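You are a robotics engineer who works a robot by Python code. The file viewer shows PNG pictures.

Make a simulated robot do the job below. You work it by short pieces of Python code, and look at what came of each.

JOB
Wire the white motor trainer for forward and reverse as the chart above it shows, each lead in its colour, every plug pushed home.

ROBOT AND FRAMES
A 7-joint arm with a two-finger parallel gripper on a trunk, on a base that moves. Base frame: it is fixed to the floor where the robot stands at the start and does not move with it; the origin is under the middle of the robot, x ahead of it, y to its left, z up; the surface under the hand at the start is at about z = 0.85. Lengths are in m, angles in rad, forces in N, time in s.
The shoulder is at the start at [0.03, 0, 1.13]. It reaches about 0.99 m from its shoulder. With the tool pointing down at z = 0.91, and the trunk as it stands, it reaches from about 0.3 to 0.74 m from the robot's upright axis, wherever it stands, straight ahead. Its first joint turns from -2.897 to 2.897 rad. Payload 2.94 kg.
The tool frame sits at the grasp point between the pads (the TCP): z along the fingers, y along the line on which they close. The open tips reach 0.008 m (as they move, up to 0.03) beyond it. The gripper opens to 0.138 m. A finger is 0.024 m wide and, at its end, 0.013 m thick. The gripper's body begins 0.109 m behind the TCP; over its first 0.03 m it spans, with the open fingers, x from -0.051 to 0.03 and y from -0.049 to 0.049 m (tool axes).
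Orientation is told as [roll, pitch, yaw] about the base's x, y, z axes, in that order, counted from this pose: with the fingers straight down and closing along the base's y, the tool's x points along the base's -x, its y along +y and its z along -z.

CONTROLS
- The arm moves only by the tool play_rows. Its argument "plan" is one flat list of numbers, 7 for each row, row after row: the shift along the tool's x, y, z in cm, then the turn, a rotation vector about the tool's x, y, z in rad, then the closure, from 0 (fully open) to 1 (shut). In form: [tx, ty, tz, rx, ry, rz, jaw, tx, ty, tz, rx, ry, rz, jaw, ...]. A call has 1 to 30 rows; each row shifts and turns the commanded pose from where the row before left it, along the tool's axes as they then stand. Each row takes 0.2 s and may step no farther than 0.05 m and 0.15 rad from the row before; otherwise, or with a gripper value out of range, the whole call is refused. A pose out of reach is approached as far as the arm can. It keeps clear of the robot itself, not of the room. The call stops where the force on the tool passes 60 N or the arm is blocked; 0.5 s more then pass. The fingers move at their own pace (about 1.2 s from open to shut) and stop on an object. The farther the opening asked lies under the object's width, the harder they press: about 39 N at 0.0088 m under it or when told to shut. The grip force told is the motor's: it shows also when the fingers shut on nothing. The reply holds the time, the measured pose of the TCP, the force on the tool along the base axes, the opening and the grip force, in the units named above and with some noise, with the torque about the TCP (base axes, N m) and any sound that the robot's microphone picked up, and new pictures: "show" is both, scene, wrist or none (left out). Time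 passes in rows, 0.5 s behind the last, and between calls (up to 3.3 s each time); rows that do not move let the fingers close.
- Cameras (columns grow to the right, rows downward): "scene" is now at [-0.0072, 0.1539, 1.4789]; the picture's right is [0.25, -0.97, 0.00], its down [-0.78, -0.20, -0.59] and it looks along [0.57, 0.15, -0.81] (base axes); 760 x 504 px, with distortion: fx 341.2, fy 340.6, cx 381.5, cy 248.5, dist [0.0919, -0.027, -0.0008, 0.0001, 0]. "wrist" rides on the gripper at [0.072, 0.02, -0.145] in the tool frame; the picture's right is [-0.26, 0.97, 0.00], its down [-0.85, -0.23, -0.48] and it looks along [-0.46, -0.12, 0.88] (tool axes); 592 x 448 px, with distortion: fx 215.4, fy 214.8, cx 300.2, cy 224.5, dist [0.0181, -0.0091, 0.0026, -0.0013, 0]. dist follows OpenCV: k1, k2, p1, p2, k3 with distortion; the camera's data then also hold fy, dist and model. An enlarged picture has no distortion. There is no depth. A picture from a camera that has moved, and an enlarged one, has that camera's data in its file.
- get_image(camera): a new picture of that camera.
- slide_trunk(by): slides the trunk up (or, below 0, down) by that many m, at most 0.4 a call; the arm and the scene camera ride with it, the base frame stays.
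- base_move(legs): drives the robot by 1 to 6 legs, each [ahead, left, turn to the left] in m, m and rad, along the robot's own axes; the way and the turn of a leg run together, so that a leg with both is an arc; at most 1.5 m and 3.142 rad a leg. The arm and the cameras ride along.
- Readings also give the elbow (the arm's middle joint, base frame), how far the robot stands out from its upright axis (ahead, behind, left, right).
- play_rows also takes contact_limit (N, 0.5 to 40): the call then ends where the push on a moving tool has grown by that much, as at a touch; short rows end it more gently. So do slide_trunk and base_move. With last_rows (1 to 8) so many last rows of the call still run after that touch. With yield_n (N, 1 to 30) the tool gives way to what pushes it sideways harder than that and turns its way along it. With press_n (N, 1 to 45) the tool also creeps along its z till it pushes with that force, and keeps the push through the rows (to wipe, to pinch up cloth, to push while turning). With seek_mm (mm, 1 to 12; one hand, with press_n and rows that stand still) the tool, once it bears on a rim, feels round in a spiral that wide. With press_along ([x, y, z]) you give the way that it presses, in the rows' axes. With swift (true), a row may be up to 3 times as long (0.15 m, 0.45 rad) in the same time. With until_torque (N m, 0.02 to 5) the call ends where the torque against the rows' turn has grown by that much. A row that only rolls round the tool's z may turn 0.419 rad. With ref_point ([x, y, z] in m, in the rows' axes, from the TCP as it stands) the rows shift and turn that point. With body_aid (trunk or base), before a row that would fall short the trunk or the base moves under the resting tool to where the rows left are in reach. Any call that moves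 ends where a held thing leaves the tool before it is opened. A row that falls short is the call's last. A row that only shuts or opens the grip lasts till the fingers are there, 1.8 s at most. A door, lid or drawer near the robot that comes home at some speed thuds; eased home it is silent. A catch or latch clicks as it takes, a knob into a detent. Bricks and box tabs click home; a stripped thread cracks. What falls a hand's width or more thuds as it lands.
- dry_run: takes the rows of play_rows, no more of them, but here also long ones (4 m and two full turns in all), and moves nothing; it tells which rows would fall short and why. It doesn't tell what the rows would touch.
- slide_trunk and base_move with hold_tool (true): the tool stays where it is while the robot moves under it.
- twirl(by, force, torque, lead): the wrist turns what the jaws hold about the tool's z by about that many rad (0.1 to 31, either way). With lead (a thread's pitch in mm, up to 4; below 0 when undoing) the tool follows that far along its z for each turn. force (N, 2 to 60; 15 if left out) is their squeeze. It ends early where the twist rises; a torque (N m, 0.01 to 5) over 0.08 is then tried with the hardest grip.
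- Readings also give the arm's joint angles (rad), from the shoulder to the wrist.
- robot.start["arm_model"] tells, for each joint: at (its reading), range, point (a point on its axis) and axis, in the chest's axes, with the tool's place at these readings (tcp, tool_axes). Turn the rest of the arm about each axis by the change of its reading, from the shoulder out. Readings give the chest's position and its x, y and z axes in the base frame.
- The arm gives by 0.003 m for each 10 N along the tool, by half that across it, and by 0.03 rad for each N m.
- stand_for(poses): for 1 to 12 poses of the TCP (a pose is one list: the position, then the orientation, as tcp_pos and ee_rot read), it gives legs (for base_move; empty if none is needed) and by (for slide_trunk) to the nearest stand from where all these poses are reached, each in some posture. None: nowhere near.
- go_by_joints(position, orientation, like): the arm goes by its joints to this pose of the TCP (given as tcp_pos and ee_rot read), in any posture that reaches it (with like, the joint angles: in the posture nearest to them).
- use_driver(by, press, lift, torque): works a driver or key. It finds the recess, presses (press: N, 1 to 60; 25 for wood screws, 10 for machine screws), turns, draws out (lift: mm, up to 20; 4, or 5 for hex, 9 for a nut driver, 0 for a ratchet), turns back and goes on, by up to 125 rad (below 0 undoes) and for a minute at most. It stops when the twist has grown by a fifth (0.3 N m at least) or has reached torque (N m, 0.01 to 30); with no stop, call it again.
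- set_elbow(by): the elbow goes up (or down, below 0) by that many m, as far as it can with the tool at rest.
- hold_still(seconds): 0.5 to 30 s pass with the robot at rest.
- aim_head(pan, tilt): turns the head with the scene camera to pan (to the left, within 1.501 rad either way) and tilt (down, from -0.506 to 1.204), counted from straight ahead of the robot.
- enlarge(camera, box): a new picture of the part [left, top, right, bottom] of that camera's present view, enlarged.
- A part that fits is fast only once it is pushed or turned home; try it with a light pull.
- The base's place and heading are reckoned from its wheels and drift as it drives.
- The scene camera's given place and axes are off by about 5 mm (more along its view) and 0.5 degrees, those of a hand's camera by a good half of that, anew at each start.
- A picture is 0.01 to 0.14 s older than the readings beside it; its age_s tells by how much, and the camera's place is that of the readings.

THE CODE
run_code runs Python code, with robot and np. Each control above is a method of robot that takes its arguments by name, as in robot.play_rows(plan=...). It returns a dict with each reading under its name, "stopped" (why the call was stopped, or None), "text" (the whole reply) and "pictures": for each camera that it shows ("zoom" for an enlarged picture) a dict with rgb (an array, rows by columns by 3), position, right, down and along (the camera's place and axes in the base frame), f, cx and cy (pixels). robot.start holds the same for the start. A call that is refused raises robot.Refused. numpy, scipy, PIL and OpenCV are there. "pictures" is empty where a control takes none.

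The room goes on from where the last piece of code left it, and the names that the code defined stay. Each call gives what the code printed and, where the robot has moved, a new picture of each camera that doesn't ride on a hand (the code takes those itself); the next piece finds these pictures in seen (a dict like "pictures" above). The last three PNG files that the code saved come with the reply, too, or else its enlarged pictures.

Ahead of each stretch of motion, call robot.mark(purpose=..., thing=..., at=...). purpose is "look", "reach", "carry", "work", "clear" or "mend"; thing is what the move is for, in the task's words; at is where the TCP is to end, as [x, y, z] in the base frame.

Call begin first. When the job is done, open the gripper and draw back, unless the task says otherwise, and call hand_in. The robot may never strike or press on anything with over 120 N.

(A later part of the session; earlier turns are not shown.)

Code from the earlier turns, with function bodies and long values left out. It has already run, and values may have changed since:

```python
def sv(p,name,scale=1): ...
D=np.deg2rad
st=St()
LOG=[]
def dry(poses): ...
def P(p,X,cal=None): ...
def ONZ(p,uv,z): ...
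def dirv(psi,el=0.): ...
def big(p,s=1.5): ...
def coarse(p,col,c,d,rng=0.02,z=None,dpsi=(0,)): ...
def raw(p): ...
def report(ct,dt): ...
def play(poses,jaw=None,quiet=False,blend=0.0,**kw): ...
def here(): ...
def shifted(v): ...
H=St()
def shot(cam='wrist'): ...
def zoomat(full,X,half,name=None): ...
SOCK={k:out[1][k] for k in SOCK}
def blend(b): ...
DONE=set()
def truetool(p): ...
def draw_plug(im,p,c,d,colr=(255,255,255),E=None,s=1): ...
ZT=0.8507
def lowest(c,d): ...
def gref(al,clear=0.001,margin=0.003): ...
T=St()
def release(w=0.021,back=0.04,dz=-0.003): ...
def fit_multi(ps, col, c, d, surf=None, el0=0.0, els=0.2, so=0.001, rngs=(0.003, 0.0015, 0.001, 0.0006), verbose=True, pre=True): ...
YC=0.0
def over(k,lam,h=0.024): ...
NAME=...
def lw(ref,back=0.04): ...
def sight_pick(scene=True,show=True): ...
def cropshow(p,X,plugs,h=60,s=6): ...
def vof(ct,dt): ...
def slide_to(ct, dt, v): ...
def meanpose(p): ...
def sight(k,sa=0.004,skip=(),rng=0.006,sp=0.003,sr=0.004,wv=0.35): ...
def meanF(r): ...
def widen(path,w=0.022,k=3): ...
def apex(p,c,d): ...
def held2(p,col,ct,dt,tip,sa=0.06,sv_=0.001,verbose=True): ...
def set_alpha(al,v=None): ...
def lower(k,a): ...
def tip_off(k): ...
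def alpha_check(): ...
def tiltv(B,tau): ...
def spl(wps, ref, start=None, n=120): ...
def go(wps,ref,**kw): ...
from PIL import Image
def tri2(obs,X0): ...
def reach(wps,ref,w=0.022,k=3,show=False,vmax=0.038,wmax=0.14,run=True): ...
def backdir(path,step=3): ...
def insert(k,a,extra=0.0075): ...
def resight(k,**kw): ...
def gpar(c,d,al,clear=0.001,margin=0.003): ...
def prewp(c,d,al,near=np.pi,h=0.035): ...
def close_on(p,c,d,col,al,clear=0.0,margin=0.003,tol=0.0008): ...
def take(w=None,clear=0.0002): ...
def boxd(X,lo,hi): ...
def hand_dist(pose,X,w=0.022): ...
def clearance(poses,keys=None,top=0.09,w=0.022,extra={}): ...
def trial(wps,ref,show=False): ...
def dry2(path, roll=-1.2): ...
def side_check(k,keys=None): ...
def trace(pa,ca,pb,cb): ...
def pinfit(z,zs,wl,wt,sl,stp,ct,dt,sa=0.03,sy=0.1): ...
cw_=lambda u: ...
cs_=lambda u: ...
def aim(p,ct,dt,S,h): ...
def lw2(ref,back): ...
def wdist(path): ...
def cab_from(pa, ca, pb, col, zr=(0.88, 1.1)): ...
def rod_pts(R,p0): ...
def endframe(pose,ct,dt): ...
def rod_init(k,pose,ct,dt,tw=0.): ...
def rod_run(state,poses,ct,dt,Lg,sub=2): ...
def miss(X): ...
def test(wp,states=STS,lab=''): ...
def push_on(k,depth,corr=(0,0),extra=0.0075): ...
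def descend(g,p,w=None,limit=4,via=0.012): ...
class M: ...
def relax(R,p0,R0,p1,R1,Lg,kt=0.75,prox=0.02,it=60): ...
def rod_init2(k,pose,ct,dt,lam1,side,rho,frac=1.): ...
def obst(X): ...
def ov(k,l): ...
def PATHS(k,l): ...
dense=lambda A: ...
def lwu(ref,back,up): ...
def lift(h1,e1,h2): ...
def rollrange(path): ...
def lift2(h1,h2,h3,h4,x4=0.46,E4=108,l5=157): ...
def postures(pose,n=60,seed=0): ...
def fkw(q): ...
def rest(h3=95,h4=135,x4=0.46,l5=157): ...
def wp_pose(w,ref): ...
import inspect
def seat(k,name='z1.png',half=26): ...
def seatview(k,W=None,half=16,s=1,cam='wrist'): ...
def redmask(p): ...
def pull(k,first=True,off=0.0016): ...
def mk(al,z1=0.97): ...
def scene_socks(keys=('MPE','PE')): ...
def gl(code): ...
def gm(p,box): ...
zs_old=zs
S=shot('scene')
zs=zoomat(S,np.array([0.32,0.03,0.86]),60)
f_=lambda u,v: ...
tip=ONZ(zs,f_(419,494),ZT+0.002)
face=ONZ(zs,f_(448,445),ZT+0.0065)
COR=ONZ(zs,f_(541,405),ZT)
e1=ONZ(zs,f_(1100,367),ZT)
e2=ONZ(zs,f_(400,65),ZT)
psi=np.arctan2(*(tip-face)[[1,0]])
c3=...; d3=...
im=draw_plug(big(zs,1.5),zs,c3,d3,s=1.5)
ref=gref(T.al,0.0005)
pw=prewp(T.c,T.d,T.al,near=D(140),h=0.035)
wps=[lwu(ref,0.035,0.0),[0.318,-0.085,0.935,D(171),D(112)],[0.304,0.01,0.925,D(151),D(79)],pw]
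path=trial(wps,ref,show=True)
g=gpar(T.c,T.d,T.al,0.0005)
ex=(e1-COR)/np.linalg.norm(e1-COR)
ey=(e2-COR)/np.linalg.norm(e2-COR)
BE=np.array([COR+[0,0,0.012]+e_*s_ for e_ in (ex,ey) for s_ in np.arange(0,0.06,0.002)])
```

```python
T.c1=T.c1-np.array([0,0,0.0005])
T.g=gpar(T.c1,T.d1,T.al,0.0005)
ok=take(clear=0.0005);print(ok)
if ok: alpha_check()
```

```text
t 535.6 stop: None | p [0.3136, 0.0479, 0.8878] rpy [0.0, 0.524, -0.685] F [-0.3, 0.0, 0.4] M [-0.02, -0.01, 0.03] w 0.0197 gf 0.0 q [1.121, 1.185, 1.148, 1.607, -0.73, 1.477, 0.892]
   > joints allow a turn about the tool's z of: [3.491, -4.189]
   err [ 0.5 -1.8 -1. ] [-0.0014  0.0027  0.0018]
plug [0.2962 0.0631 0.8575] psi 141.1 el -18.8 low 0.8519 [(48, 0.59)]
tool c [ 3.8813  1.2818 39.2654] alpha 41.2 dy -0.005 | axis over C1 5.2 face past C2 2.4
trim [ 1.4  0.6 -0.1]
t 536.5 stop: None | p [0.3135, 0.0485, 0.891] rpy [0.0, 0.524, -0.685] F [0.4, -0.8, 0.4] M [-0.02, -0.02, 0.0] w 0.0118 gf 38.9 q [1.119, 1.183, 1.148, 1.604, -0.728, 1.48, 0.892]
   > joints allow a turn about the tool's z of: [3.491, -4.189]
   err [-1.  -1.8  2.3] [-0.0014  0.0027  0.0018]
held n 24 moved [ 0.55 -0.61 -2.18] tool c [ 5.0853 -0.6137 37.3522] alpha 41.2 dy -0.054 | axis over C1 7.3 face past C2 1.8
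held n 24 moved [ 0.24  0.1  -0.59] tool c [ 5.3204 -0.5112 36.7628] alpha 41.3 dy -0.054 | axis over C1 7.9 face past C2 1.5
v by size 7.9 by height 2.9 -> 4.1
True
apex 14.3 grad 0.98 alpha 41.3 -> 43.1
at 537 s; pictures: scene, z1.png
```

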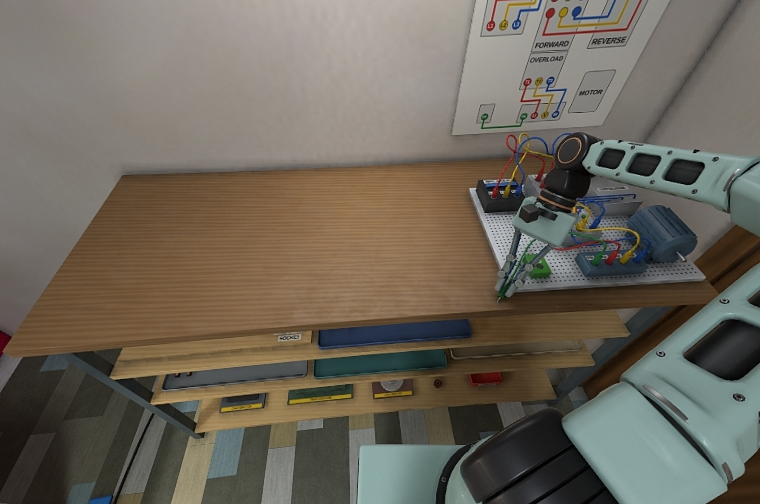

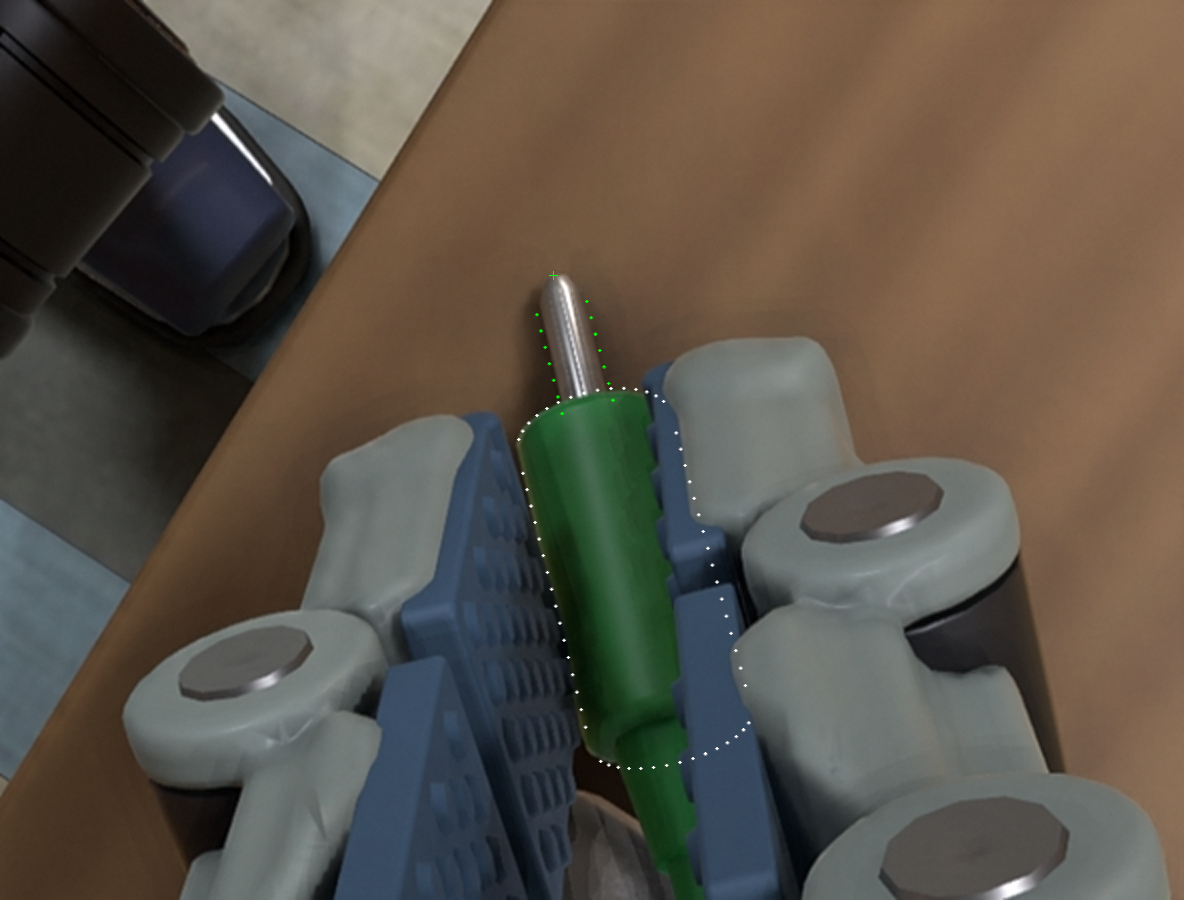

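```python
S2=shot('scene');zs2=zoomat(S2,np.array([0.305,0.05,0.865]),30);W2=shot()
c_s,d_s=c3,d3
im=draw_plug(big(zs2,1.5),zs2,c_s,d_s,s=1.5);sv(im,'z1.png')
print(st.r['chest position'],[ (l['chest position'][2],l['tcp_pos']) for l in LOG[-3:]])
print(T.zb['tp'],H.pic['tp'],W2['tp'],[shot()['tp'] for i in range(2)])
sv(np.hstack([T.zb['rgb'],H.pic['rgb']]),'z2.png') if False else Image.fromarray(np.hstack([T.zb['rgb'],H.pic['rgb']])).save('z2.png')
```

```text
[-0.1072, 0.1827, 1.1281] [(1.1281, [0.3153, 0.0491, 0.9213]), (1.1281, [0.3136, 0.0479, 0.8878]), (1.1281, [0.3135, 0.0485, 0.891])]
[0.3132 0.0475 0.8895] [0.3152 0.0485 0.8899] [0.3152 0.0485 0.8899] [array([0.3152, 0.0485, 0.8899]), array([0.3152, 0.0485, 0.8899])]
at 537 s; pictures: z1.png, z2.png
```

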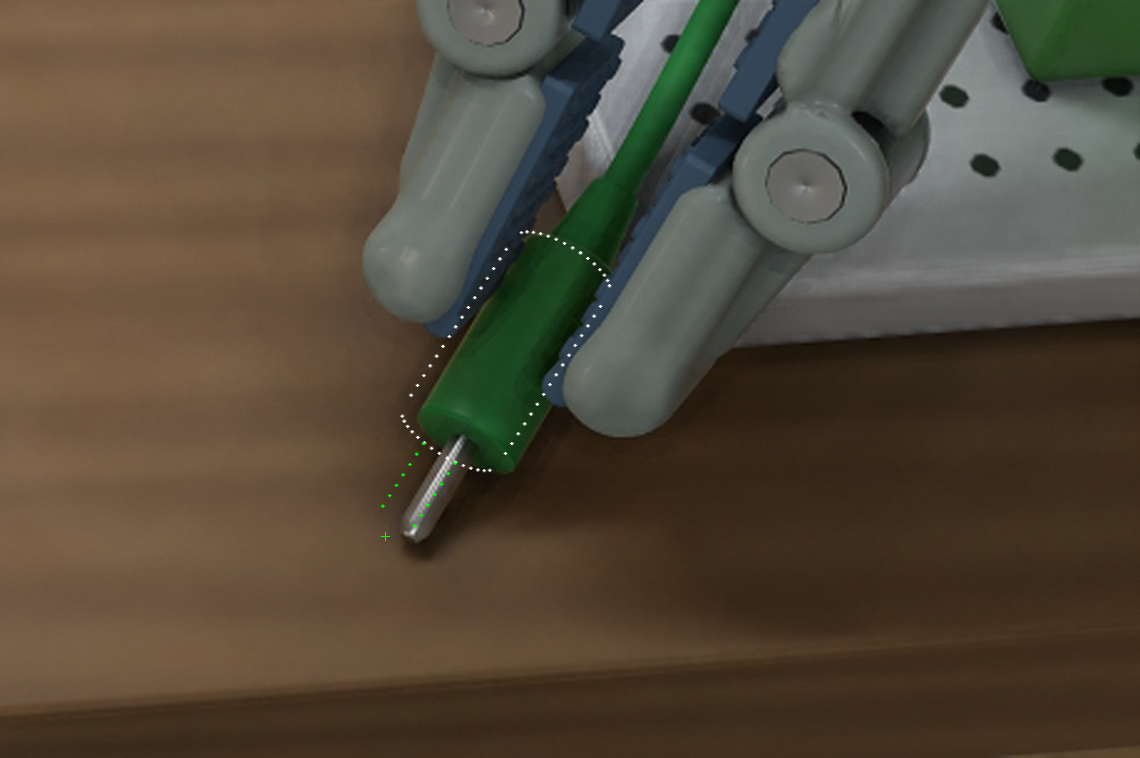

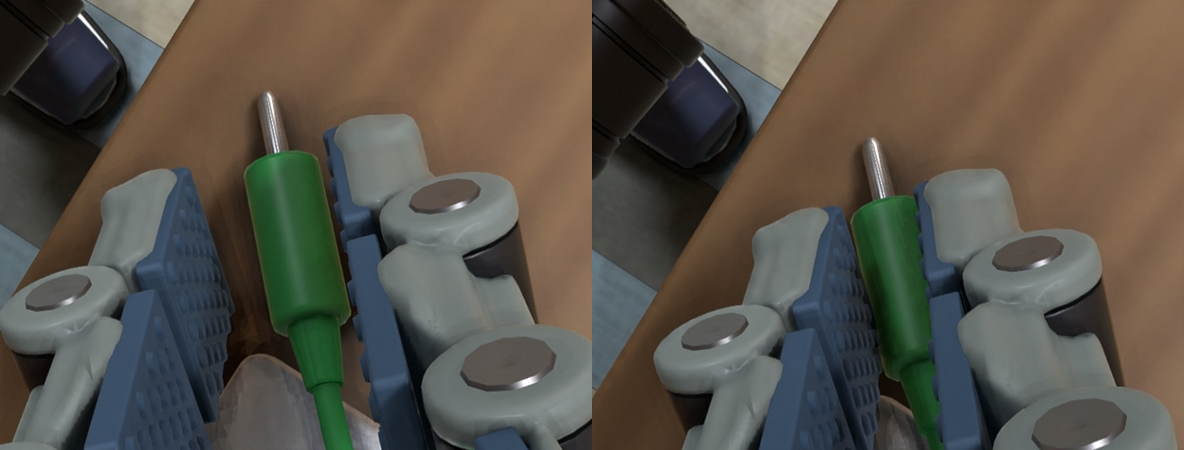

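```python
p=H.pic;tp,tR=truetool(p)
ct0=slide_to(H.ct,H.dt,0.0052);dt0=np.array([np.sin(D(42)),-0.035,np.cos(D(42))]);dt0/=np.linalg.norm(dt0)
ct0[1]=-0.0007
tip,A,g_=apex(p,tp+tR@ct0,tR@dt0);print(tip,A,P(p,tp+tR@(ct0+dt0*0.014)))
im=draw_plug(big(p,2),p,tp+tR@ct0,tR@dt0,s=2);sv(im,'z1.png');report(ct0,dt0);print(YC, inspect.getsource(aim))
```

```text
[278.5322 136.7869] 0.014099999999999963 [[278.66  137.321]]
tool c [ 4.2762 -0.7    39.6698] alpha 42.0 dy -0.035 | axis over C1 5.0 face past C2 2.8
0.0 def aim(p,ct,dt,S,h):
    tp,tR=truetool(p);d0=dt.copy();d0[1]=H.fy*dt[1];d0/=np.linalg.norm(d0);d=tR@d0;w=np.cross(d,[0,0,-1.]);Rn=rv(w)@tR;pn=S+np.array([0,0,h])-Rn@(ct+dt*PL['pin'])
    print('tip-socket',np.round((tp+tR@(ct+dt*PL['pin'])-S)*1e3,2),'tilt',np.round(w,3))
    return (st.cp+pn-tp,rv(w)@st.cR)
at 537 s; pictures: z1.png
```

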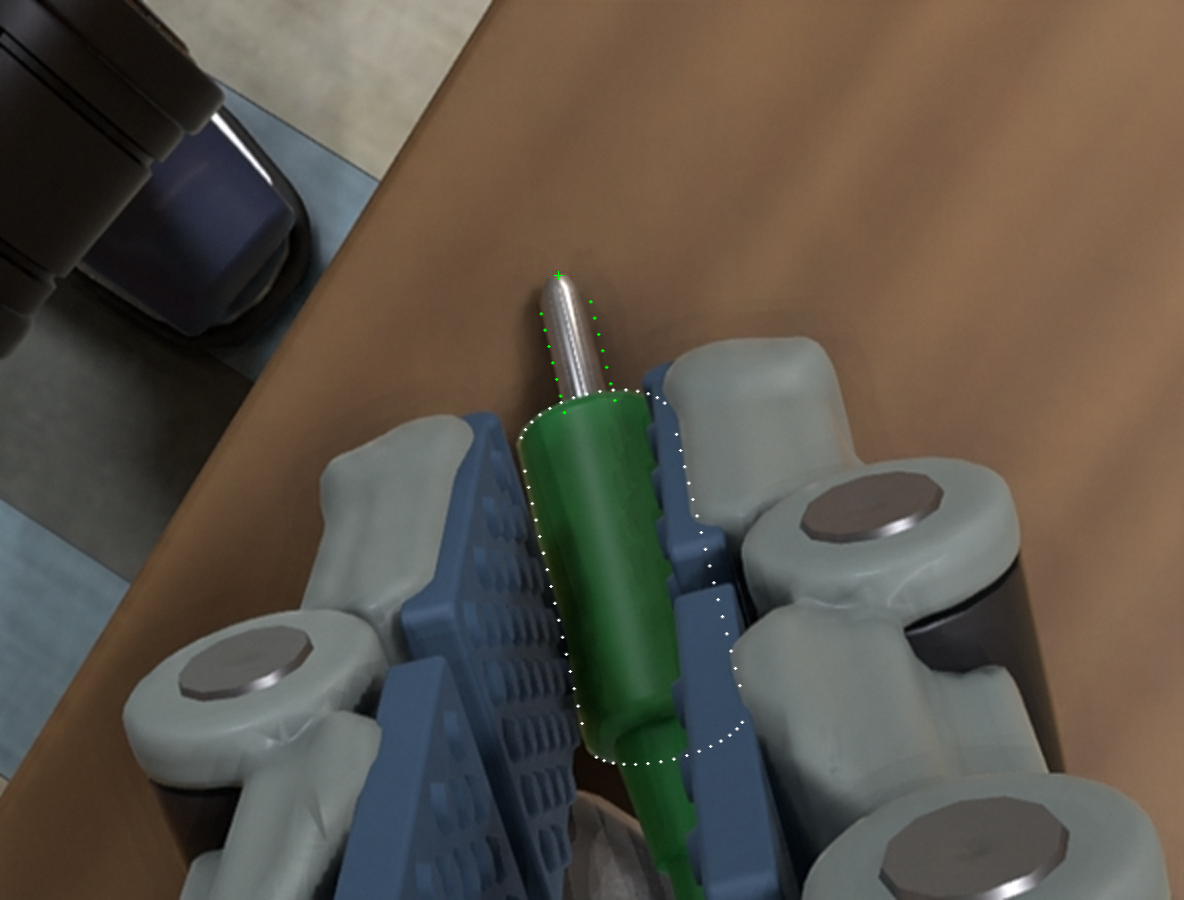

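```python
H.ct=ct0.copy();H.dt=dt0.copy();H.al=np.arctan2(dt0[0],dt0[2]);blend(0.3);E_=np.pi/2+H.al
w0=lw(H.ct,0);print(np.round(w0,3))
wps=[[w0[0]+0.001,w0[1]+0.001,w0[2]+0.035,w0[3]-0.02,w0[4]+0.1],[0.322,0.04,0.935,D(131),D(95)],[0.349,-0.008,0.926,D(123),D(125)],over('PE',121)]
path=trial(wps,H.ct,show=True);print(wdist(path));t_=dry2(path);print(t_);print(rollrange(path));clearance(path,top=0.07,w=0.012)
```

```text
[0.296 0.064 0.857 2.455 1.048]
rows 11 
[ 1.07  1.02  1.02  1.65 -0.58  1.38  0.81] e0.0000 elb [ 0.1  -0.08  1.3 ] wr [ 0.411 -0.03   1.149]
[ 1.1   0.68  0.97  1.86 -0.48  1.12  0.82] e0.0000 elb [ 0.06 -0.02  1.39] wr [0.36  0.007 1.22 ]
[ 1.03  0.41  0.84  2.03 -0.43  0.85  0.88] e0.0000 elb [0.03 0.05 1.45] wr [0.317 0.047 1.246]
[ 0.77  0.25  0.59  2.2  -0.6   0.59  1.17] e0.0000 elb [0.02 0.11 1.47] wr [0.28  0.092 1.234]
[ 0.4   0.24  0.28  2.33 -1.22  0.49  1.91] e0.0000 elb [0.04 0.14 1.47] wr [0.257 0.132 1.196]
[ 0.27  0.38  0.18  2.36 -1.73  0.63  2.5 ] e0.0000 elb [0.08 0.14 1.45] wr [0.254 0.146 1.143]
[ 0.26  0.38  0.17  2.36 -1.73  0.63  2.5 ] e0.0000 elb [0.08 0.14 1.45] wr [0.254 0.146 1.143]
dry: every row is in reach
[0.54 0.51 0.48 0.46 0.44 0.41 0.38 0.36 0.34 0.33 0.33]
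(11, 'every row is in reach')
['>3.6', '>3.6']
clear {}
at 537 s; pictures: scene
```

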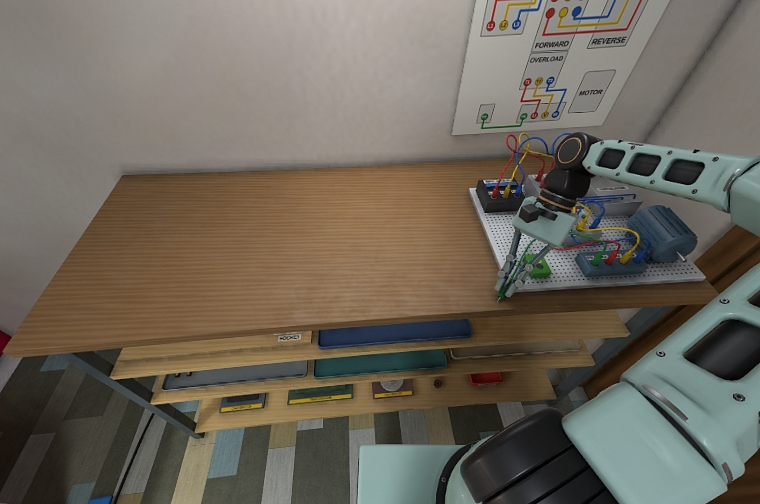

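```python
robot.mark(purpose='carry',thing='green lead plug to '+NAME['PE'],at=list(path[-1][0]))
r=go(wps,H.ct,vmax=0.028,wmax=0.12)
ct_keep,dt_keep=H.ct.copy(),H.dt.copy()
a=sight('PE',wv=0.1)
```

```text
rows 13
dry: every row is in reach
t 539.6 stop: None | p [0.3478, -0.0088, 0.94] rpy [0.0, -0.731, -1.032] F [-0.1, -0.4, 0.4] M [0.01, -0.01, 0.01] w 0.0118 gf 38.1 q [0.948, 0.59, 0.955, 2.36, -1.798, 1.002, 2.398]
   > joints allow a turn about the tool's z of: [0.698, -5.411]
   err [ 0.1  1.2 -0.8] [ 0.0017  0.001  -0.0023]
reg [ 0.79  0.13  0.05 -0.05  0.29  0.07] sd [0.82 1.05 2.92 3.85 3.87 3.99]
    {'PE': [0.0, 0.0]}
held n 24 moved [ 0.61  0.32 -1.14] tool c [ 4.8857 -0.382  38.528 ] alpha 42.1 dy -0.030 | axis over C1 6.2 face past C2 2.3
v grasp 5.0 now 6.2; sideways slip 0.27
tip-socket [-0.12 -0.06  9.35] tilt [ 0.001 -0.01   0.   ]
at 540 s; pictures: scene, z1.png, w.png
```

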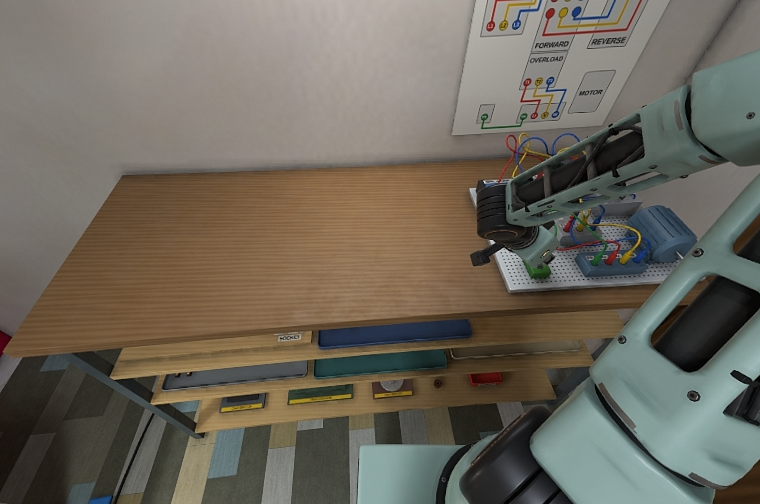

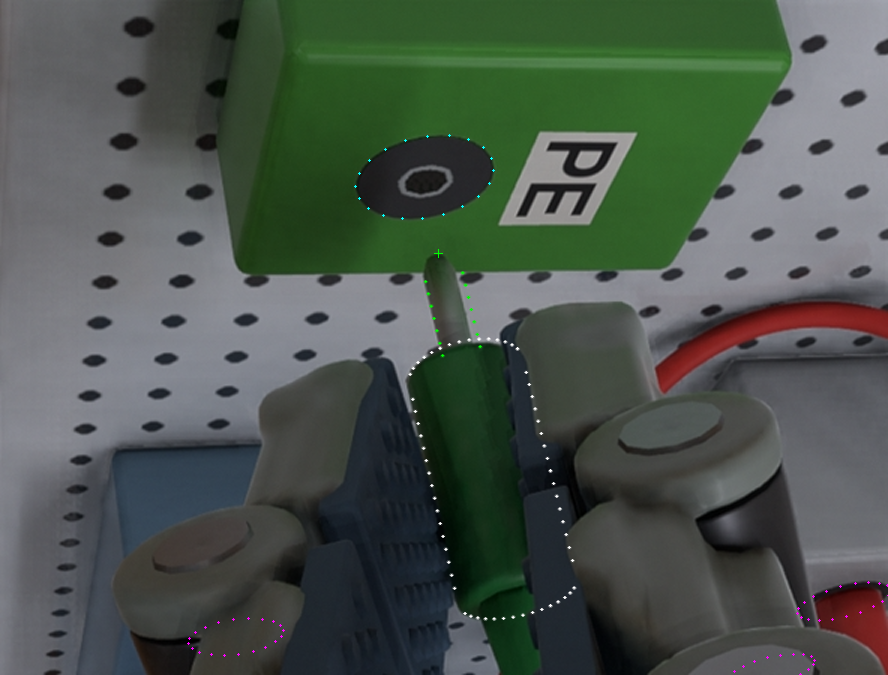

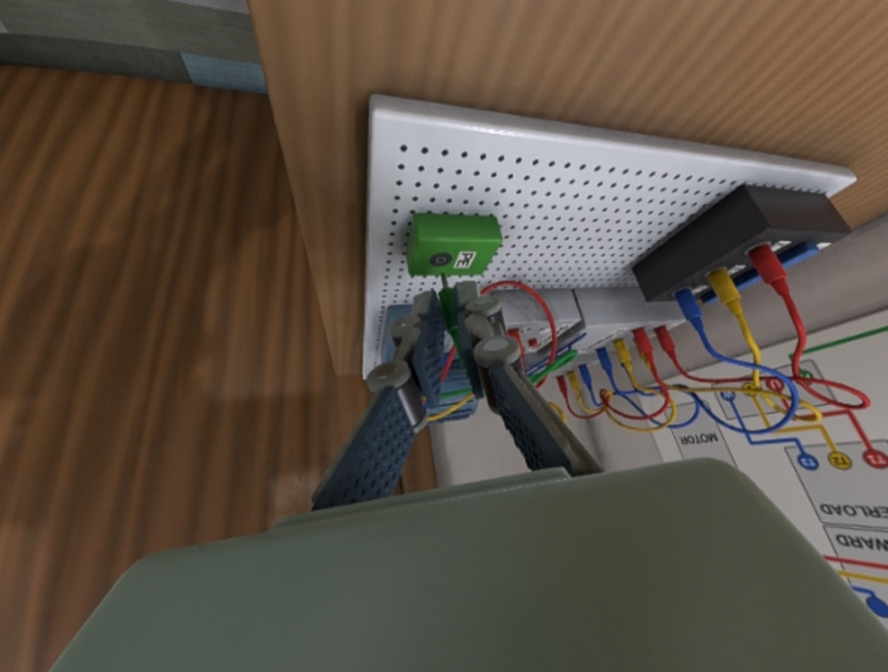

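```python
print([ (o['k'],round(o['r']*1e3,3)) for o in H.W['obs']], st.p)
H.c2=H.c2*0.5+slide_to(ct_keep,dt_keep,vof(H.c2,H.d2)[0])*0.5;H.d2=(H.d2+dt_keep);H.d2/=np.linalg.norm(H.d2)
a=aim(H.z,H.c2,H.d2,SOCK['PE'],0.002)
lower('PE',a); a=resight('PE',sp=0.0015);print([ (o['k'],round(o['r']*1e3,3)) for o in H.W['obs']])
```

```text
[('PE', np.float64(7.48))] [ 0.3472 -0.0103  0.9401]
tip-socket [-0.22 -0.14  9.45] tilt [ 0.002 -0.011  0.   ]
t 540.3 stop: None | p [0.3465, -0.0098, 0.934] rpy [0.008, -0.736, -1.04] F [-0.1, -0.7, -0.6] M [-0.02, -0.03, -0.01] w 0.0118 gf 38.8 q [0.941, 0.607, 0.942, 2.367, -1.831, 1.011, 2.431]
   > joints allow a turn about the tool's z of: [0.698, -5.411]
   err [-0.9  0.1 -0.3] [-0.0017  0.0042 -0.0049]
reg [-0.38 -0.31 -0.08  0.47 -0.55 -0.11] sd [0.73 0.78 1.48 3.52 3.54 3.98]
    {'PE': [-0.0, -0.0]}
tip-socket [-0.36 -0.19  3.67] tilt [ 0.003 -0.003  0.   ]
[('PE', np.float64(7.482))]
at 540 s; pictures: scene, z1.png
```

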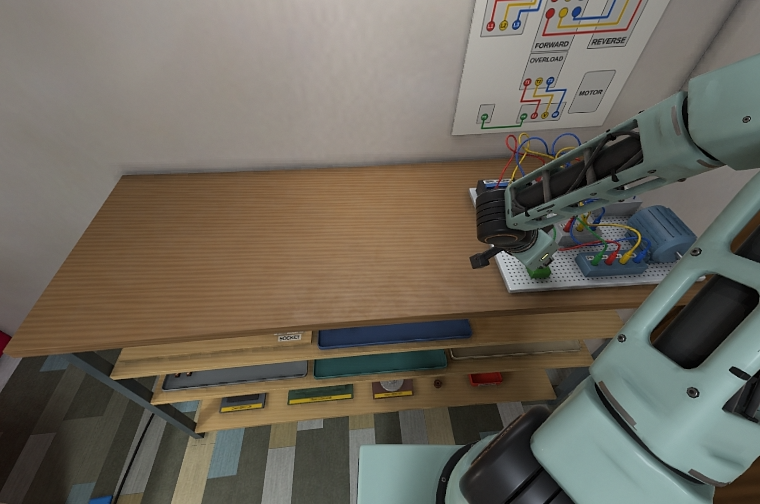

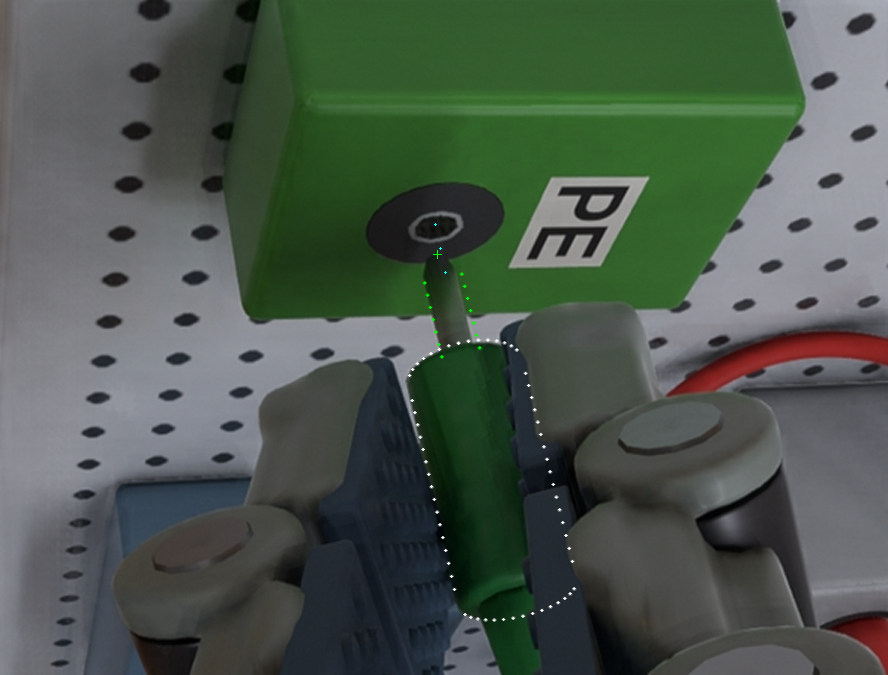

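```python
def face_check(k,name='z1.png'):
    W=shot();z=zoomat(W,st.p+st.R@(H.ct+H.dt*0.002),50)
    tp,tR=truetool(z);e=(tp+tR@H.c2-SOCK[k])*1e3;print('face-socket (by pose)',np.round(e,2));sv(z,name,1.5);H.W=W;return e
ok=insert('PE',a);print(ok,H.snap,getattr(H,'e',None))
if H.snap:
    print(pull('PE'))
    W=shot();Image.fromarray(seatview('PE',W,s=2)).save('z2.png')
```

```text
t 541.7 stop: None | p [0.3459, -0.0082, 0.9252] rpy [0.019, -0.741, -1.043] F [-1.3, 0.5, 3.5] M [0.0, -0.05, 0.03] w 0.0118 gf 38.7 q [0.927, 0.632, 0.925, 2.374, -1.869, 1.025, 2.47]
   > joints allow a turn about the tool's z of: [1.047, -5.585]
   err [-1.7  1.7  0.6] [-0.0048 -0.0025 -0.0005]
t 543.5 stop: None | p [0.3469, -0.0085, 0.9155] rpy [0.018, -0.755, -1.046] F [-4.6, 2.2, 15.2] M [-0.3, -0.08, -0.05] w 0.0118 gf 38.4 q [0.899, 0.67, 0.897, 2.372, -1.915, 1.058, 2.51]
   > joints allow a turn about the tool's z of: [1.047, -5.585]
   > heard: snap
   err [-1.2  2.2  6.4] [-0.0173 -0.0089 -0.0042]
face-socket (by pose) [0.79 0.53 1.07]
False True [0.7899 0.5257 1.0715]
t 544.4 stop: None | p [0.3459, -0.0095, 0.9166] rpy [0.019, -0.733, -1.044] F [-0.8, 2.8, -2.1] M [-0.01, -0.03, 0.04] w 0.0118 gf 39.2 q [0.918, 0.654, 0.906, 2.37, -1.894, 1.025, 2.484]
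   > mean force: [-1.88, 2.98, -1.08]
   > joints allow a turn about the tool's z of: [1.047, -5.585]
   err [-2.2  1.2 -1.4] [ 0.0021  0.0015 -0.0015]
t 545.1 stop: None | p [0.346, -0.0096, 0.9167] rpy [0.019, -0.729, -1.045] F [-1.3, 2.3, -4.5] M [0.1, 0.03, 0.0] w 0.0118 gf 38.8 q [0.92, 0.653, 0.908, 2.368, -1.888, 1.021, 2.478]
   > mean force: [-1.72, 2.28, -4.87]
   > joints allow a turn about the tool's z of: [1.047, -5.585]
   err [-2.1  1.1 -2.3] [ 0.0055  0.0035 -0.0025]
face-socket (by pose) [-0.06  0.18  1.78]
(np.False_, array([-1.72,  2.28, -4.87]))
at 545 s; pictures: scene, z1.png, z2.png
```

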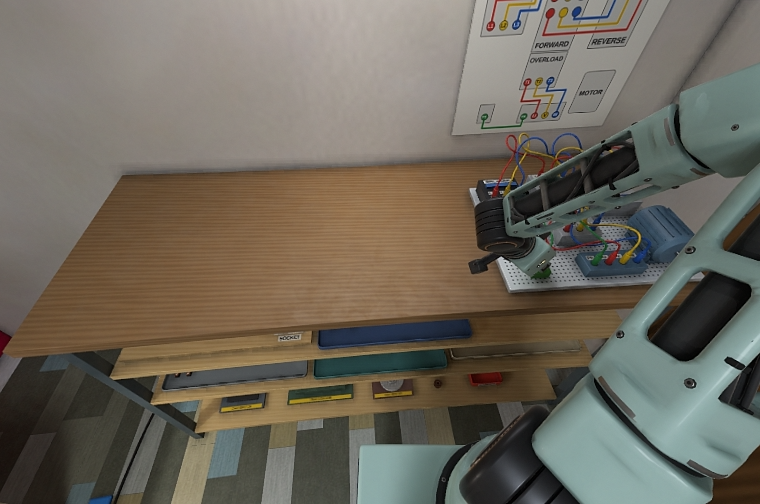

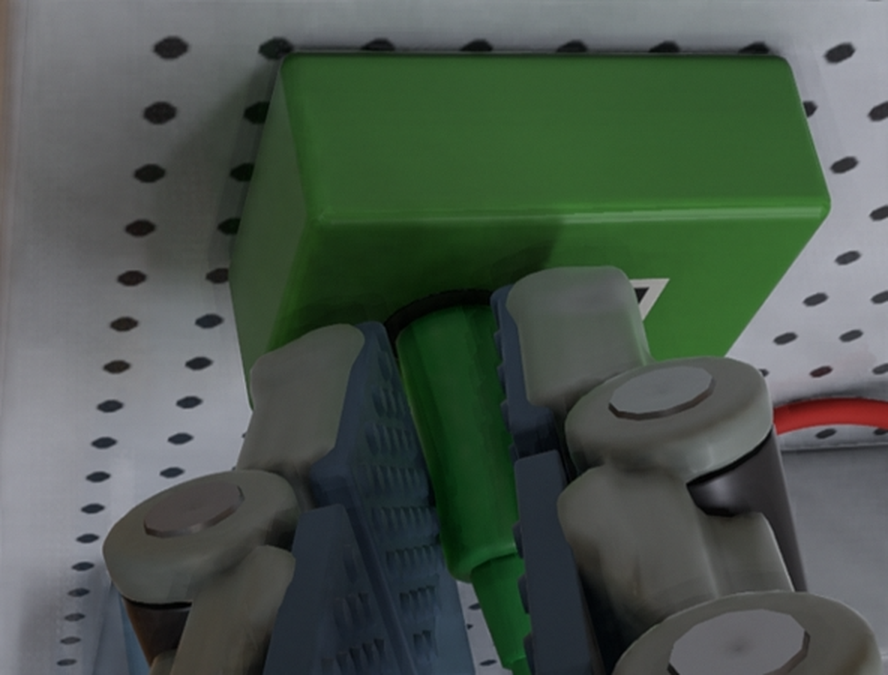

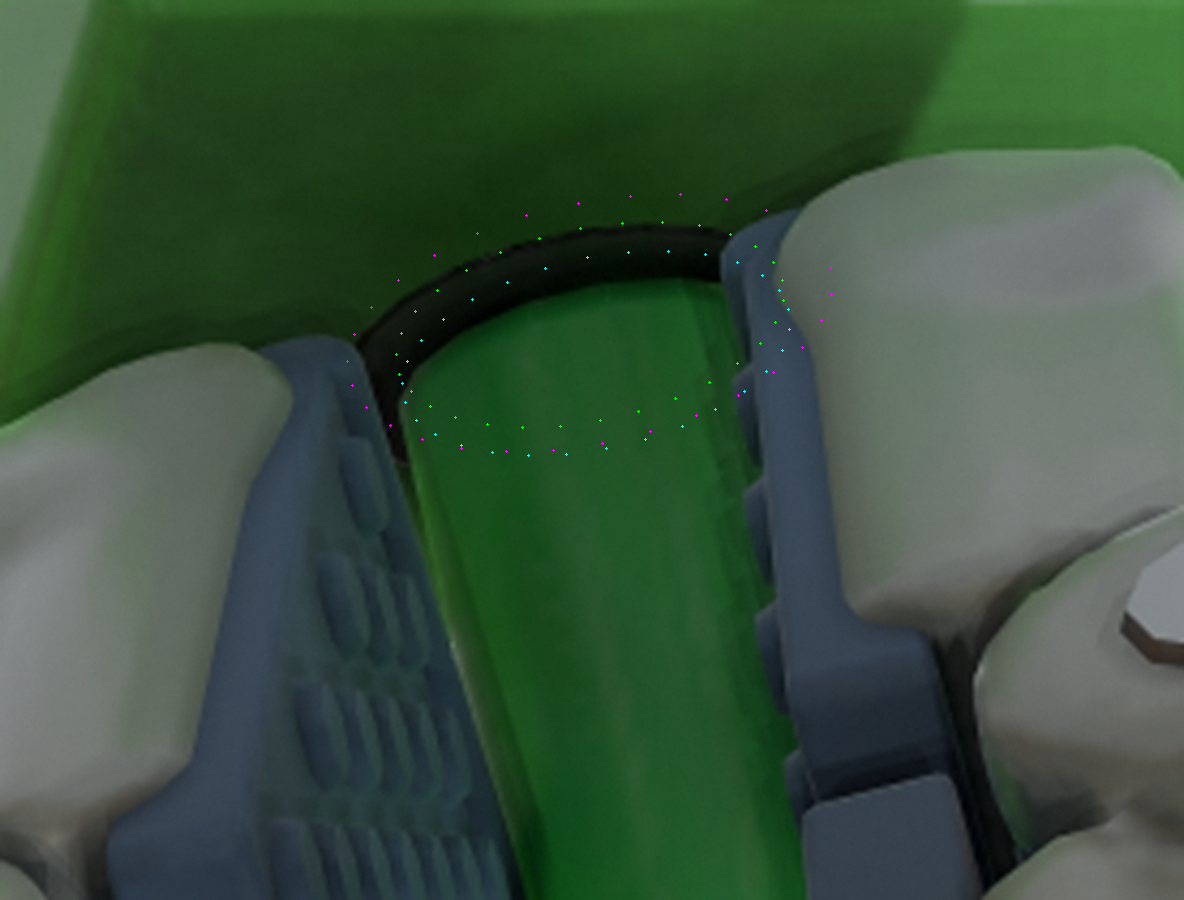

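```python
a_=shifted([-0.0005,0.0007,-0.0032]);r=play([a_,a_])
W=shot();Image.fromarray(seatview('PE',W,s=2)).save('z2.png')
```

```text
t 545.6 stop: None | p [0.3458, -0.0093, 0.9165] rpy [0.021, -0.74, -1.046] F [0.0, 0.9, 1.2] M [-0.07, -0.03, -0.02] w 0.0118 gf 38.9 q [0.913, 0.658, 0.904, 2.372, -1.899, 1.033, 2.492]
   > joints allow a turn about the tool's z of: [1.047, -5.585]
   err [-1.8  0.7  0.7] [-0.0032 -0.0033 -0.0022]
at 546 s; pictures: scene, z2.png
```

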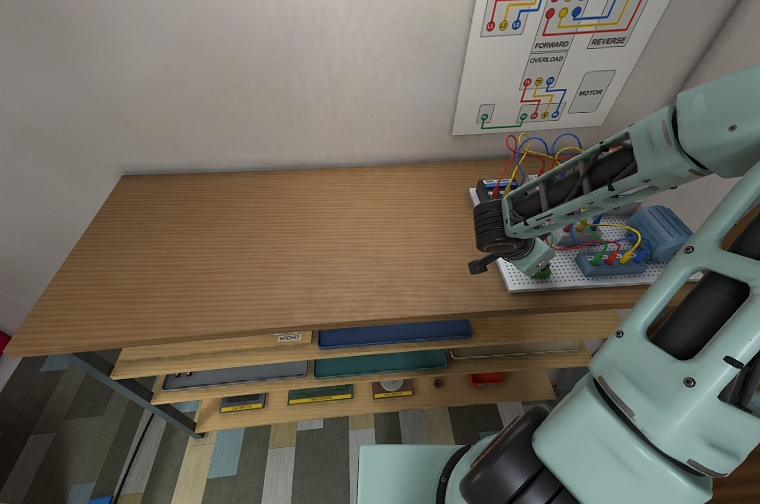

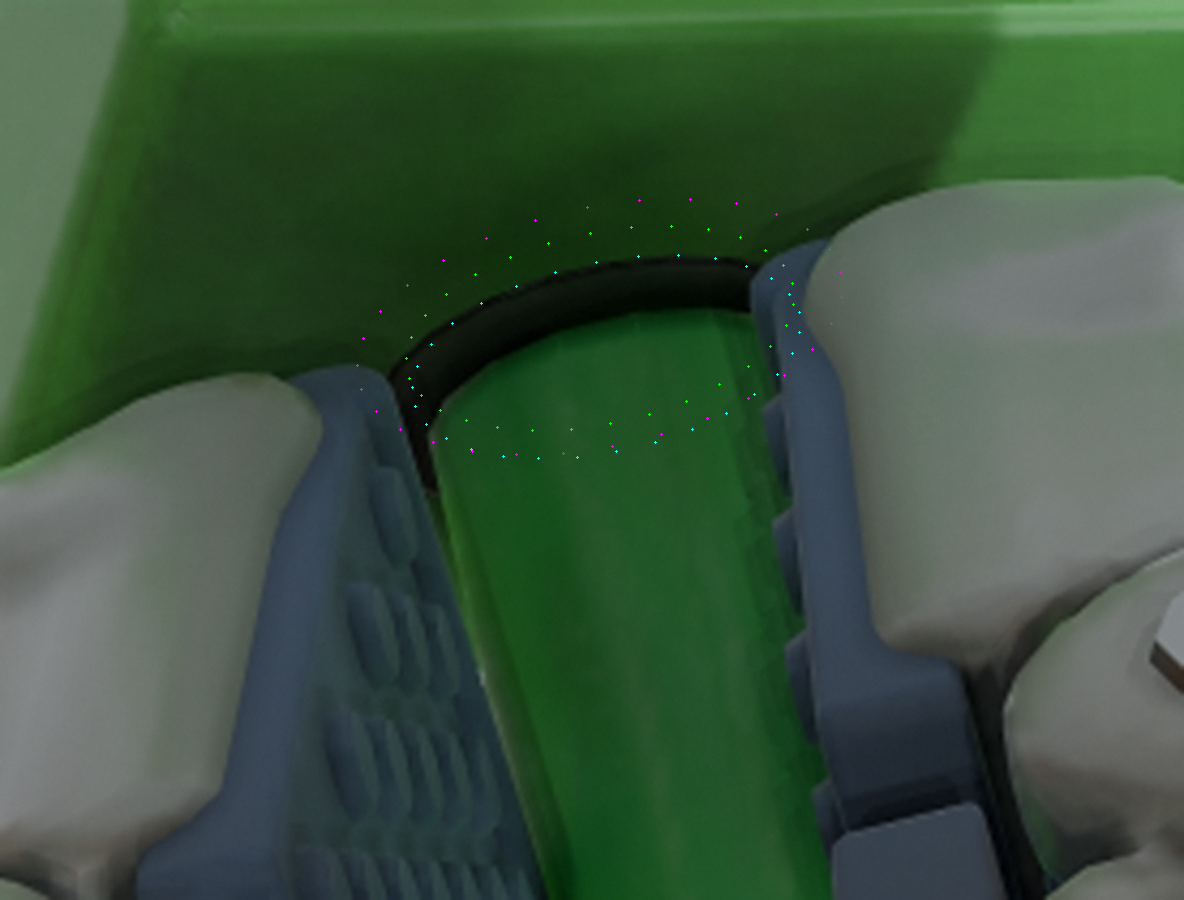

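```python
robot.mark(purpose='work',thing='press the plug home in '+NAME['PE'],at=list(st.cp-[0,0,0.001]))
b=here()
r=play([(b[0]+np.array([0,0,-0.004]),b[1]),(b[0]+np.array([0,0,-0.0075]),b[1])],contact_limit=26)
W=shot();Image.fromarray(seatview('PE',W,s=2)).save('z2.png')
```

```text
t 546.3 stop: None | p [0.3466, -0.0098, 0.9154] rpy [0.019, -0.754, -1.045] F [-4.7, 3.5, 14.8] M [-0.26, -0.12, -0.09] w 0.0118 gf 38.5 q [0.899, 0.668, 0.895, 2.374, -1.915, 1.052, 2.51]
   > joints allow a turn about the tool's z of: [1.047, -5.585]
   err [-1.   0.2  7.1] [-0.0161 -0.0091 -0.0025]
at 546 s; pictures: scene, z2.png
```

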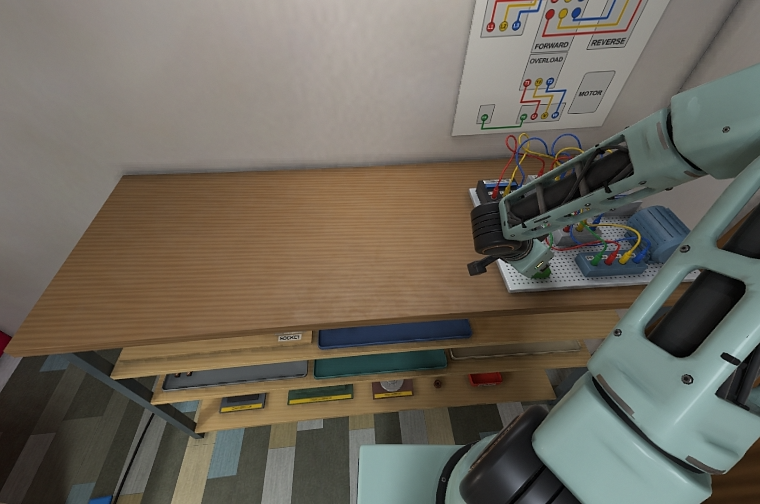

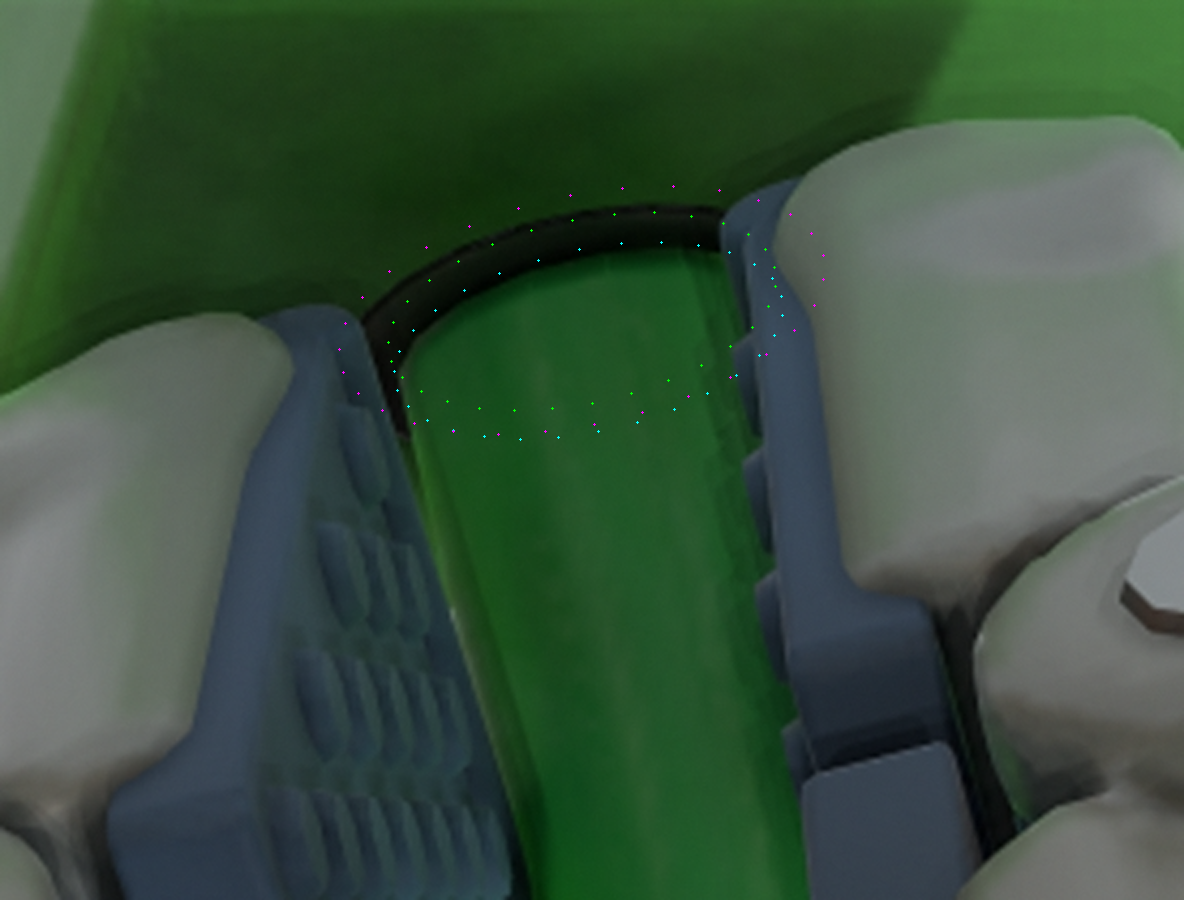

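```python
robot.mark(purpose='clear',thing='plug in '+NAME['PE'],at=list(st.cp-st.cR[:,2]*0.04));DONE.add('PE')
release(0.024,dz=0.0063);blend(0.4)
W=shot();Image.fromarray(seatview('PE',W,s=2)).save('z2.png');sv(W,'w.png',2)
```

```text
at 547 s; pictures: scene, z2.png, w.png
```

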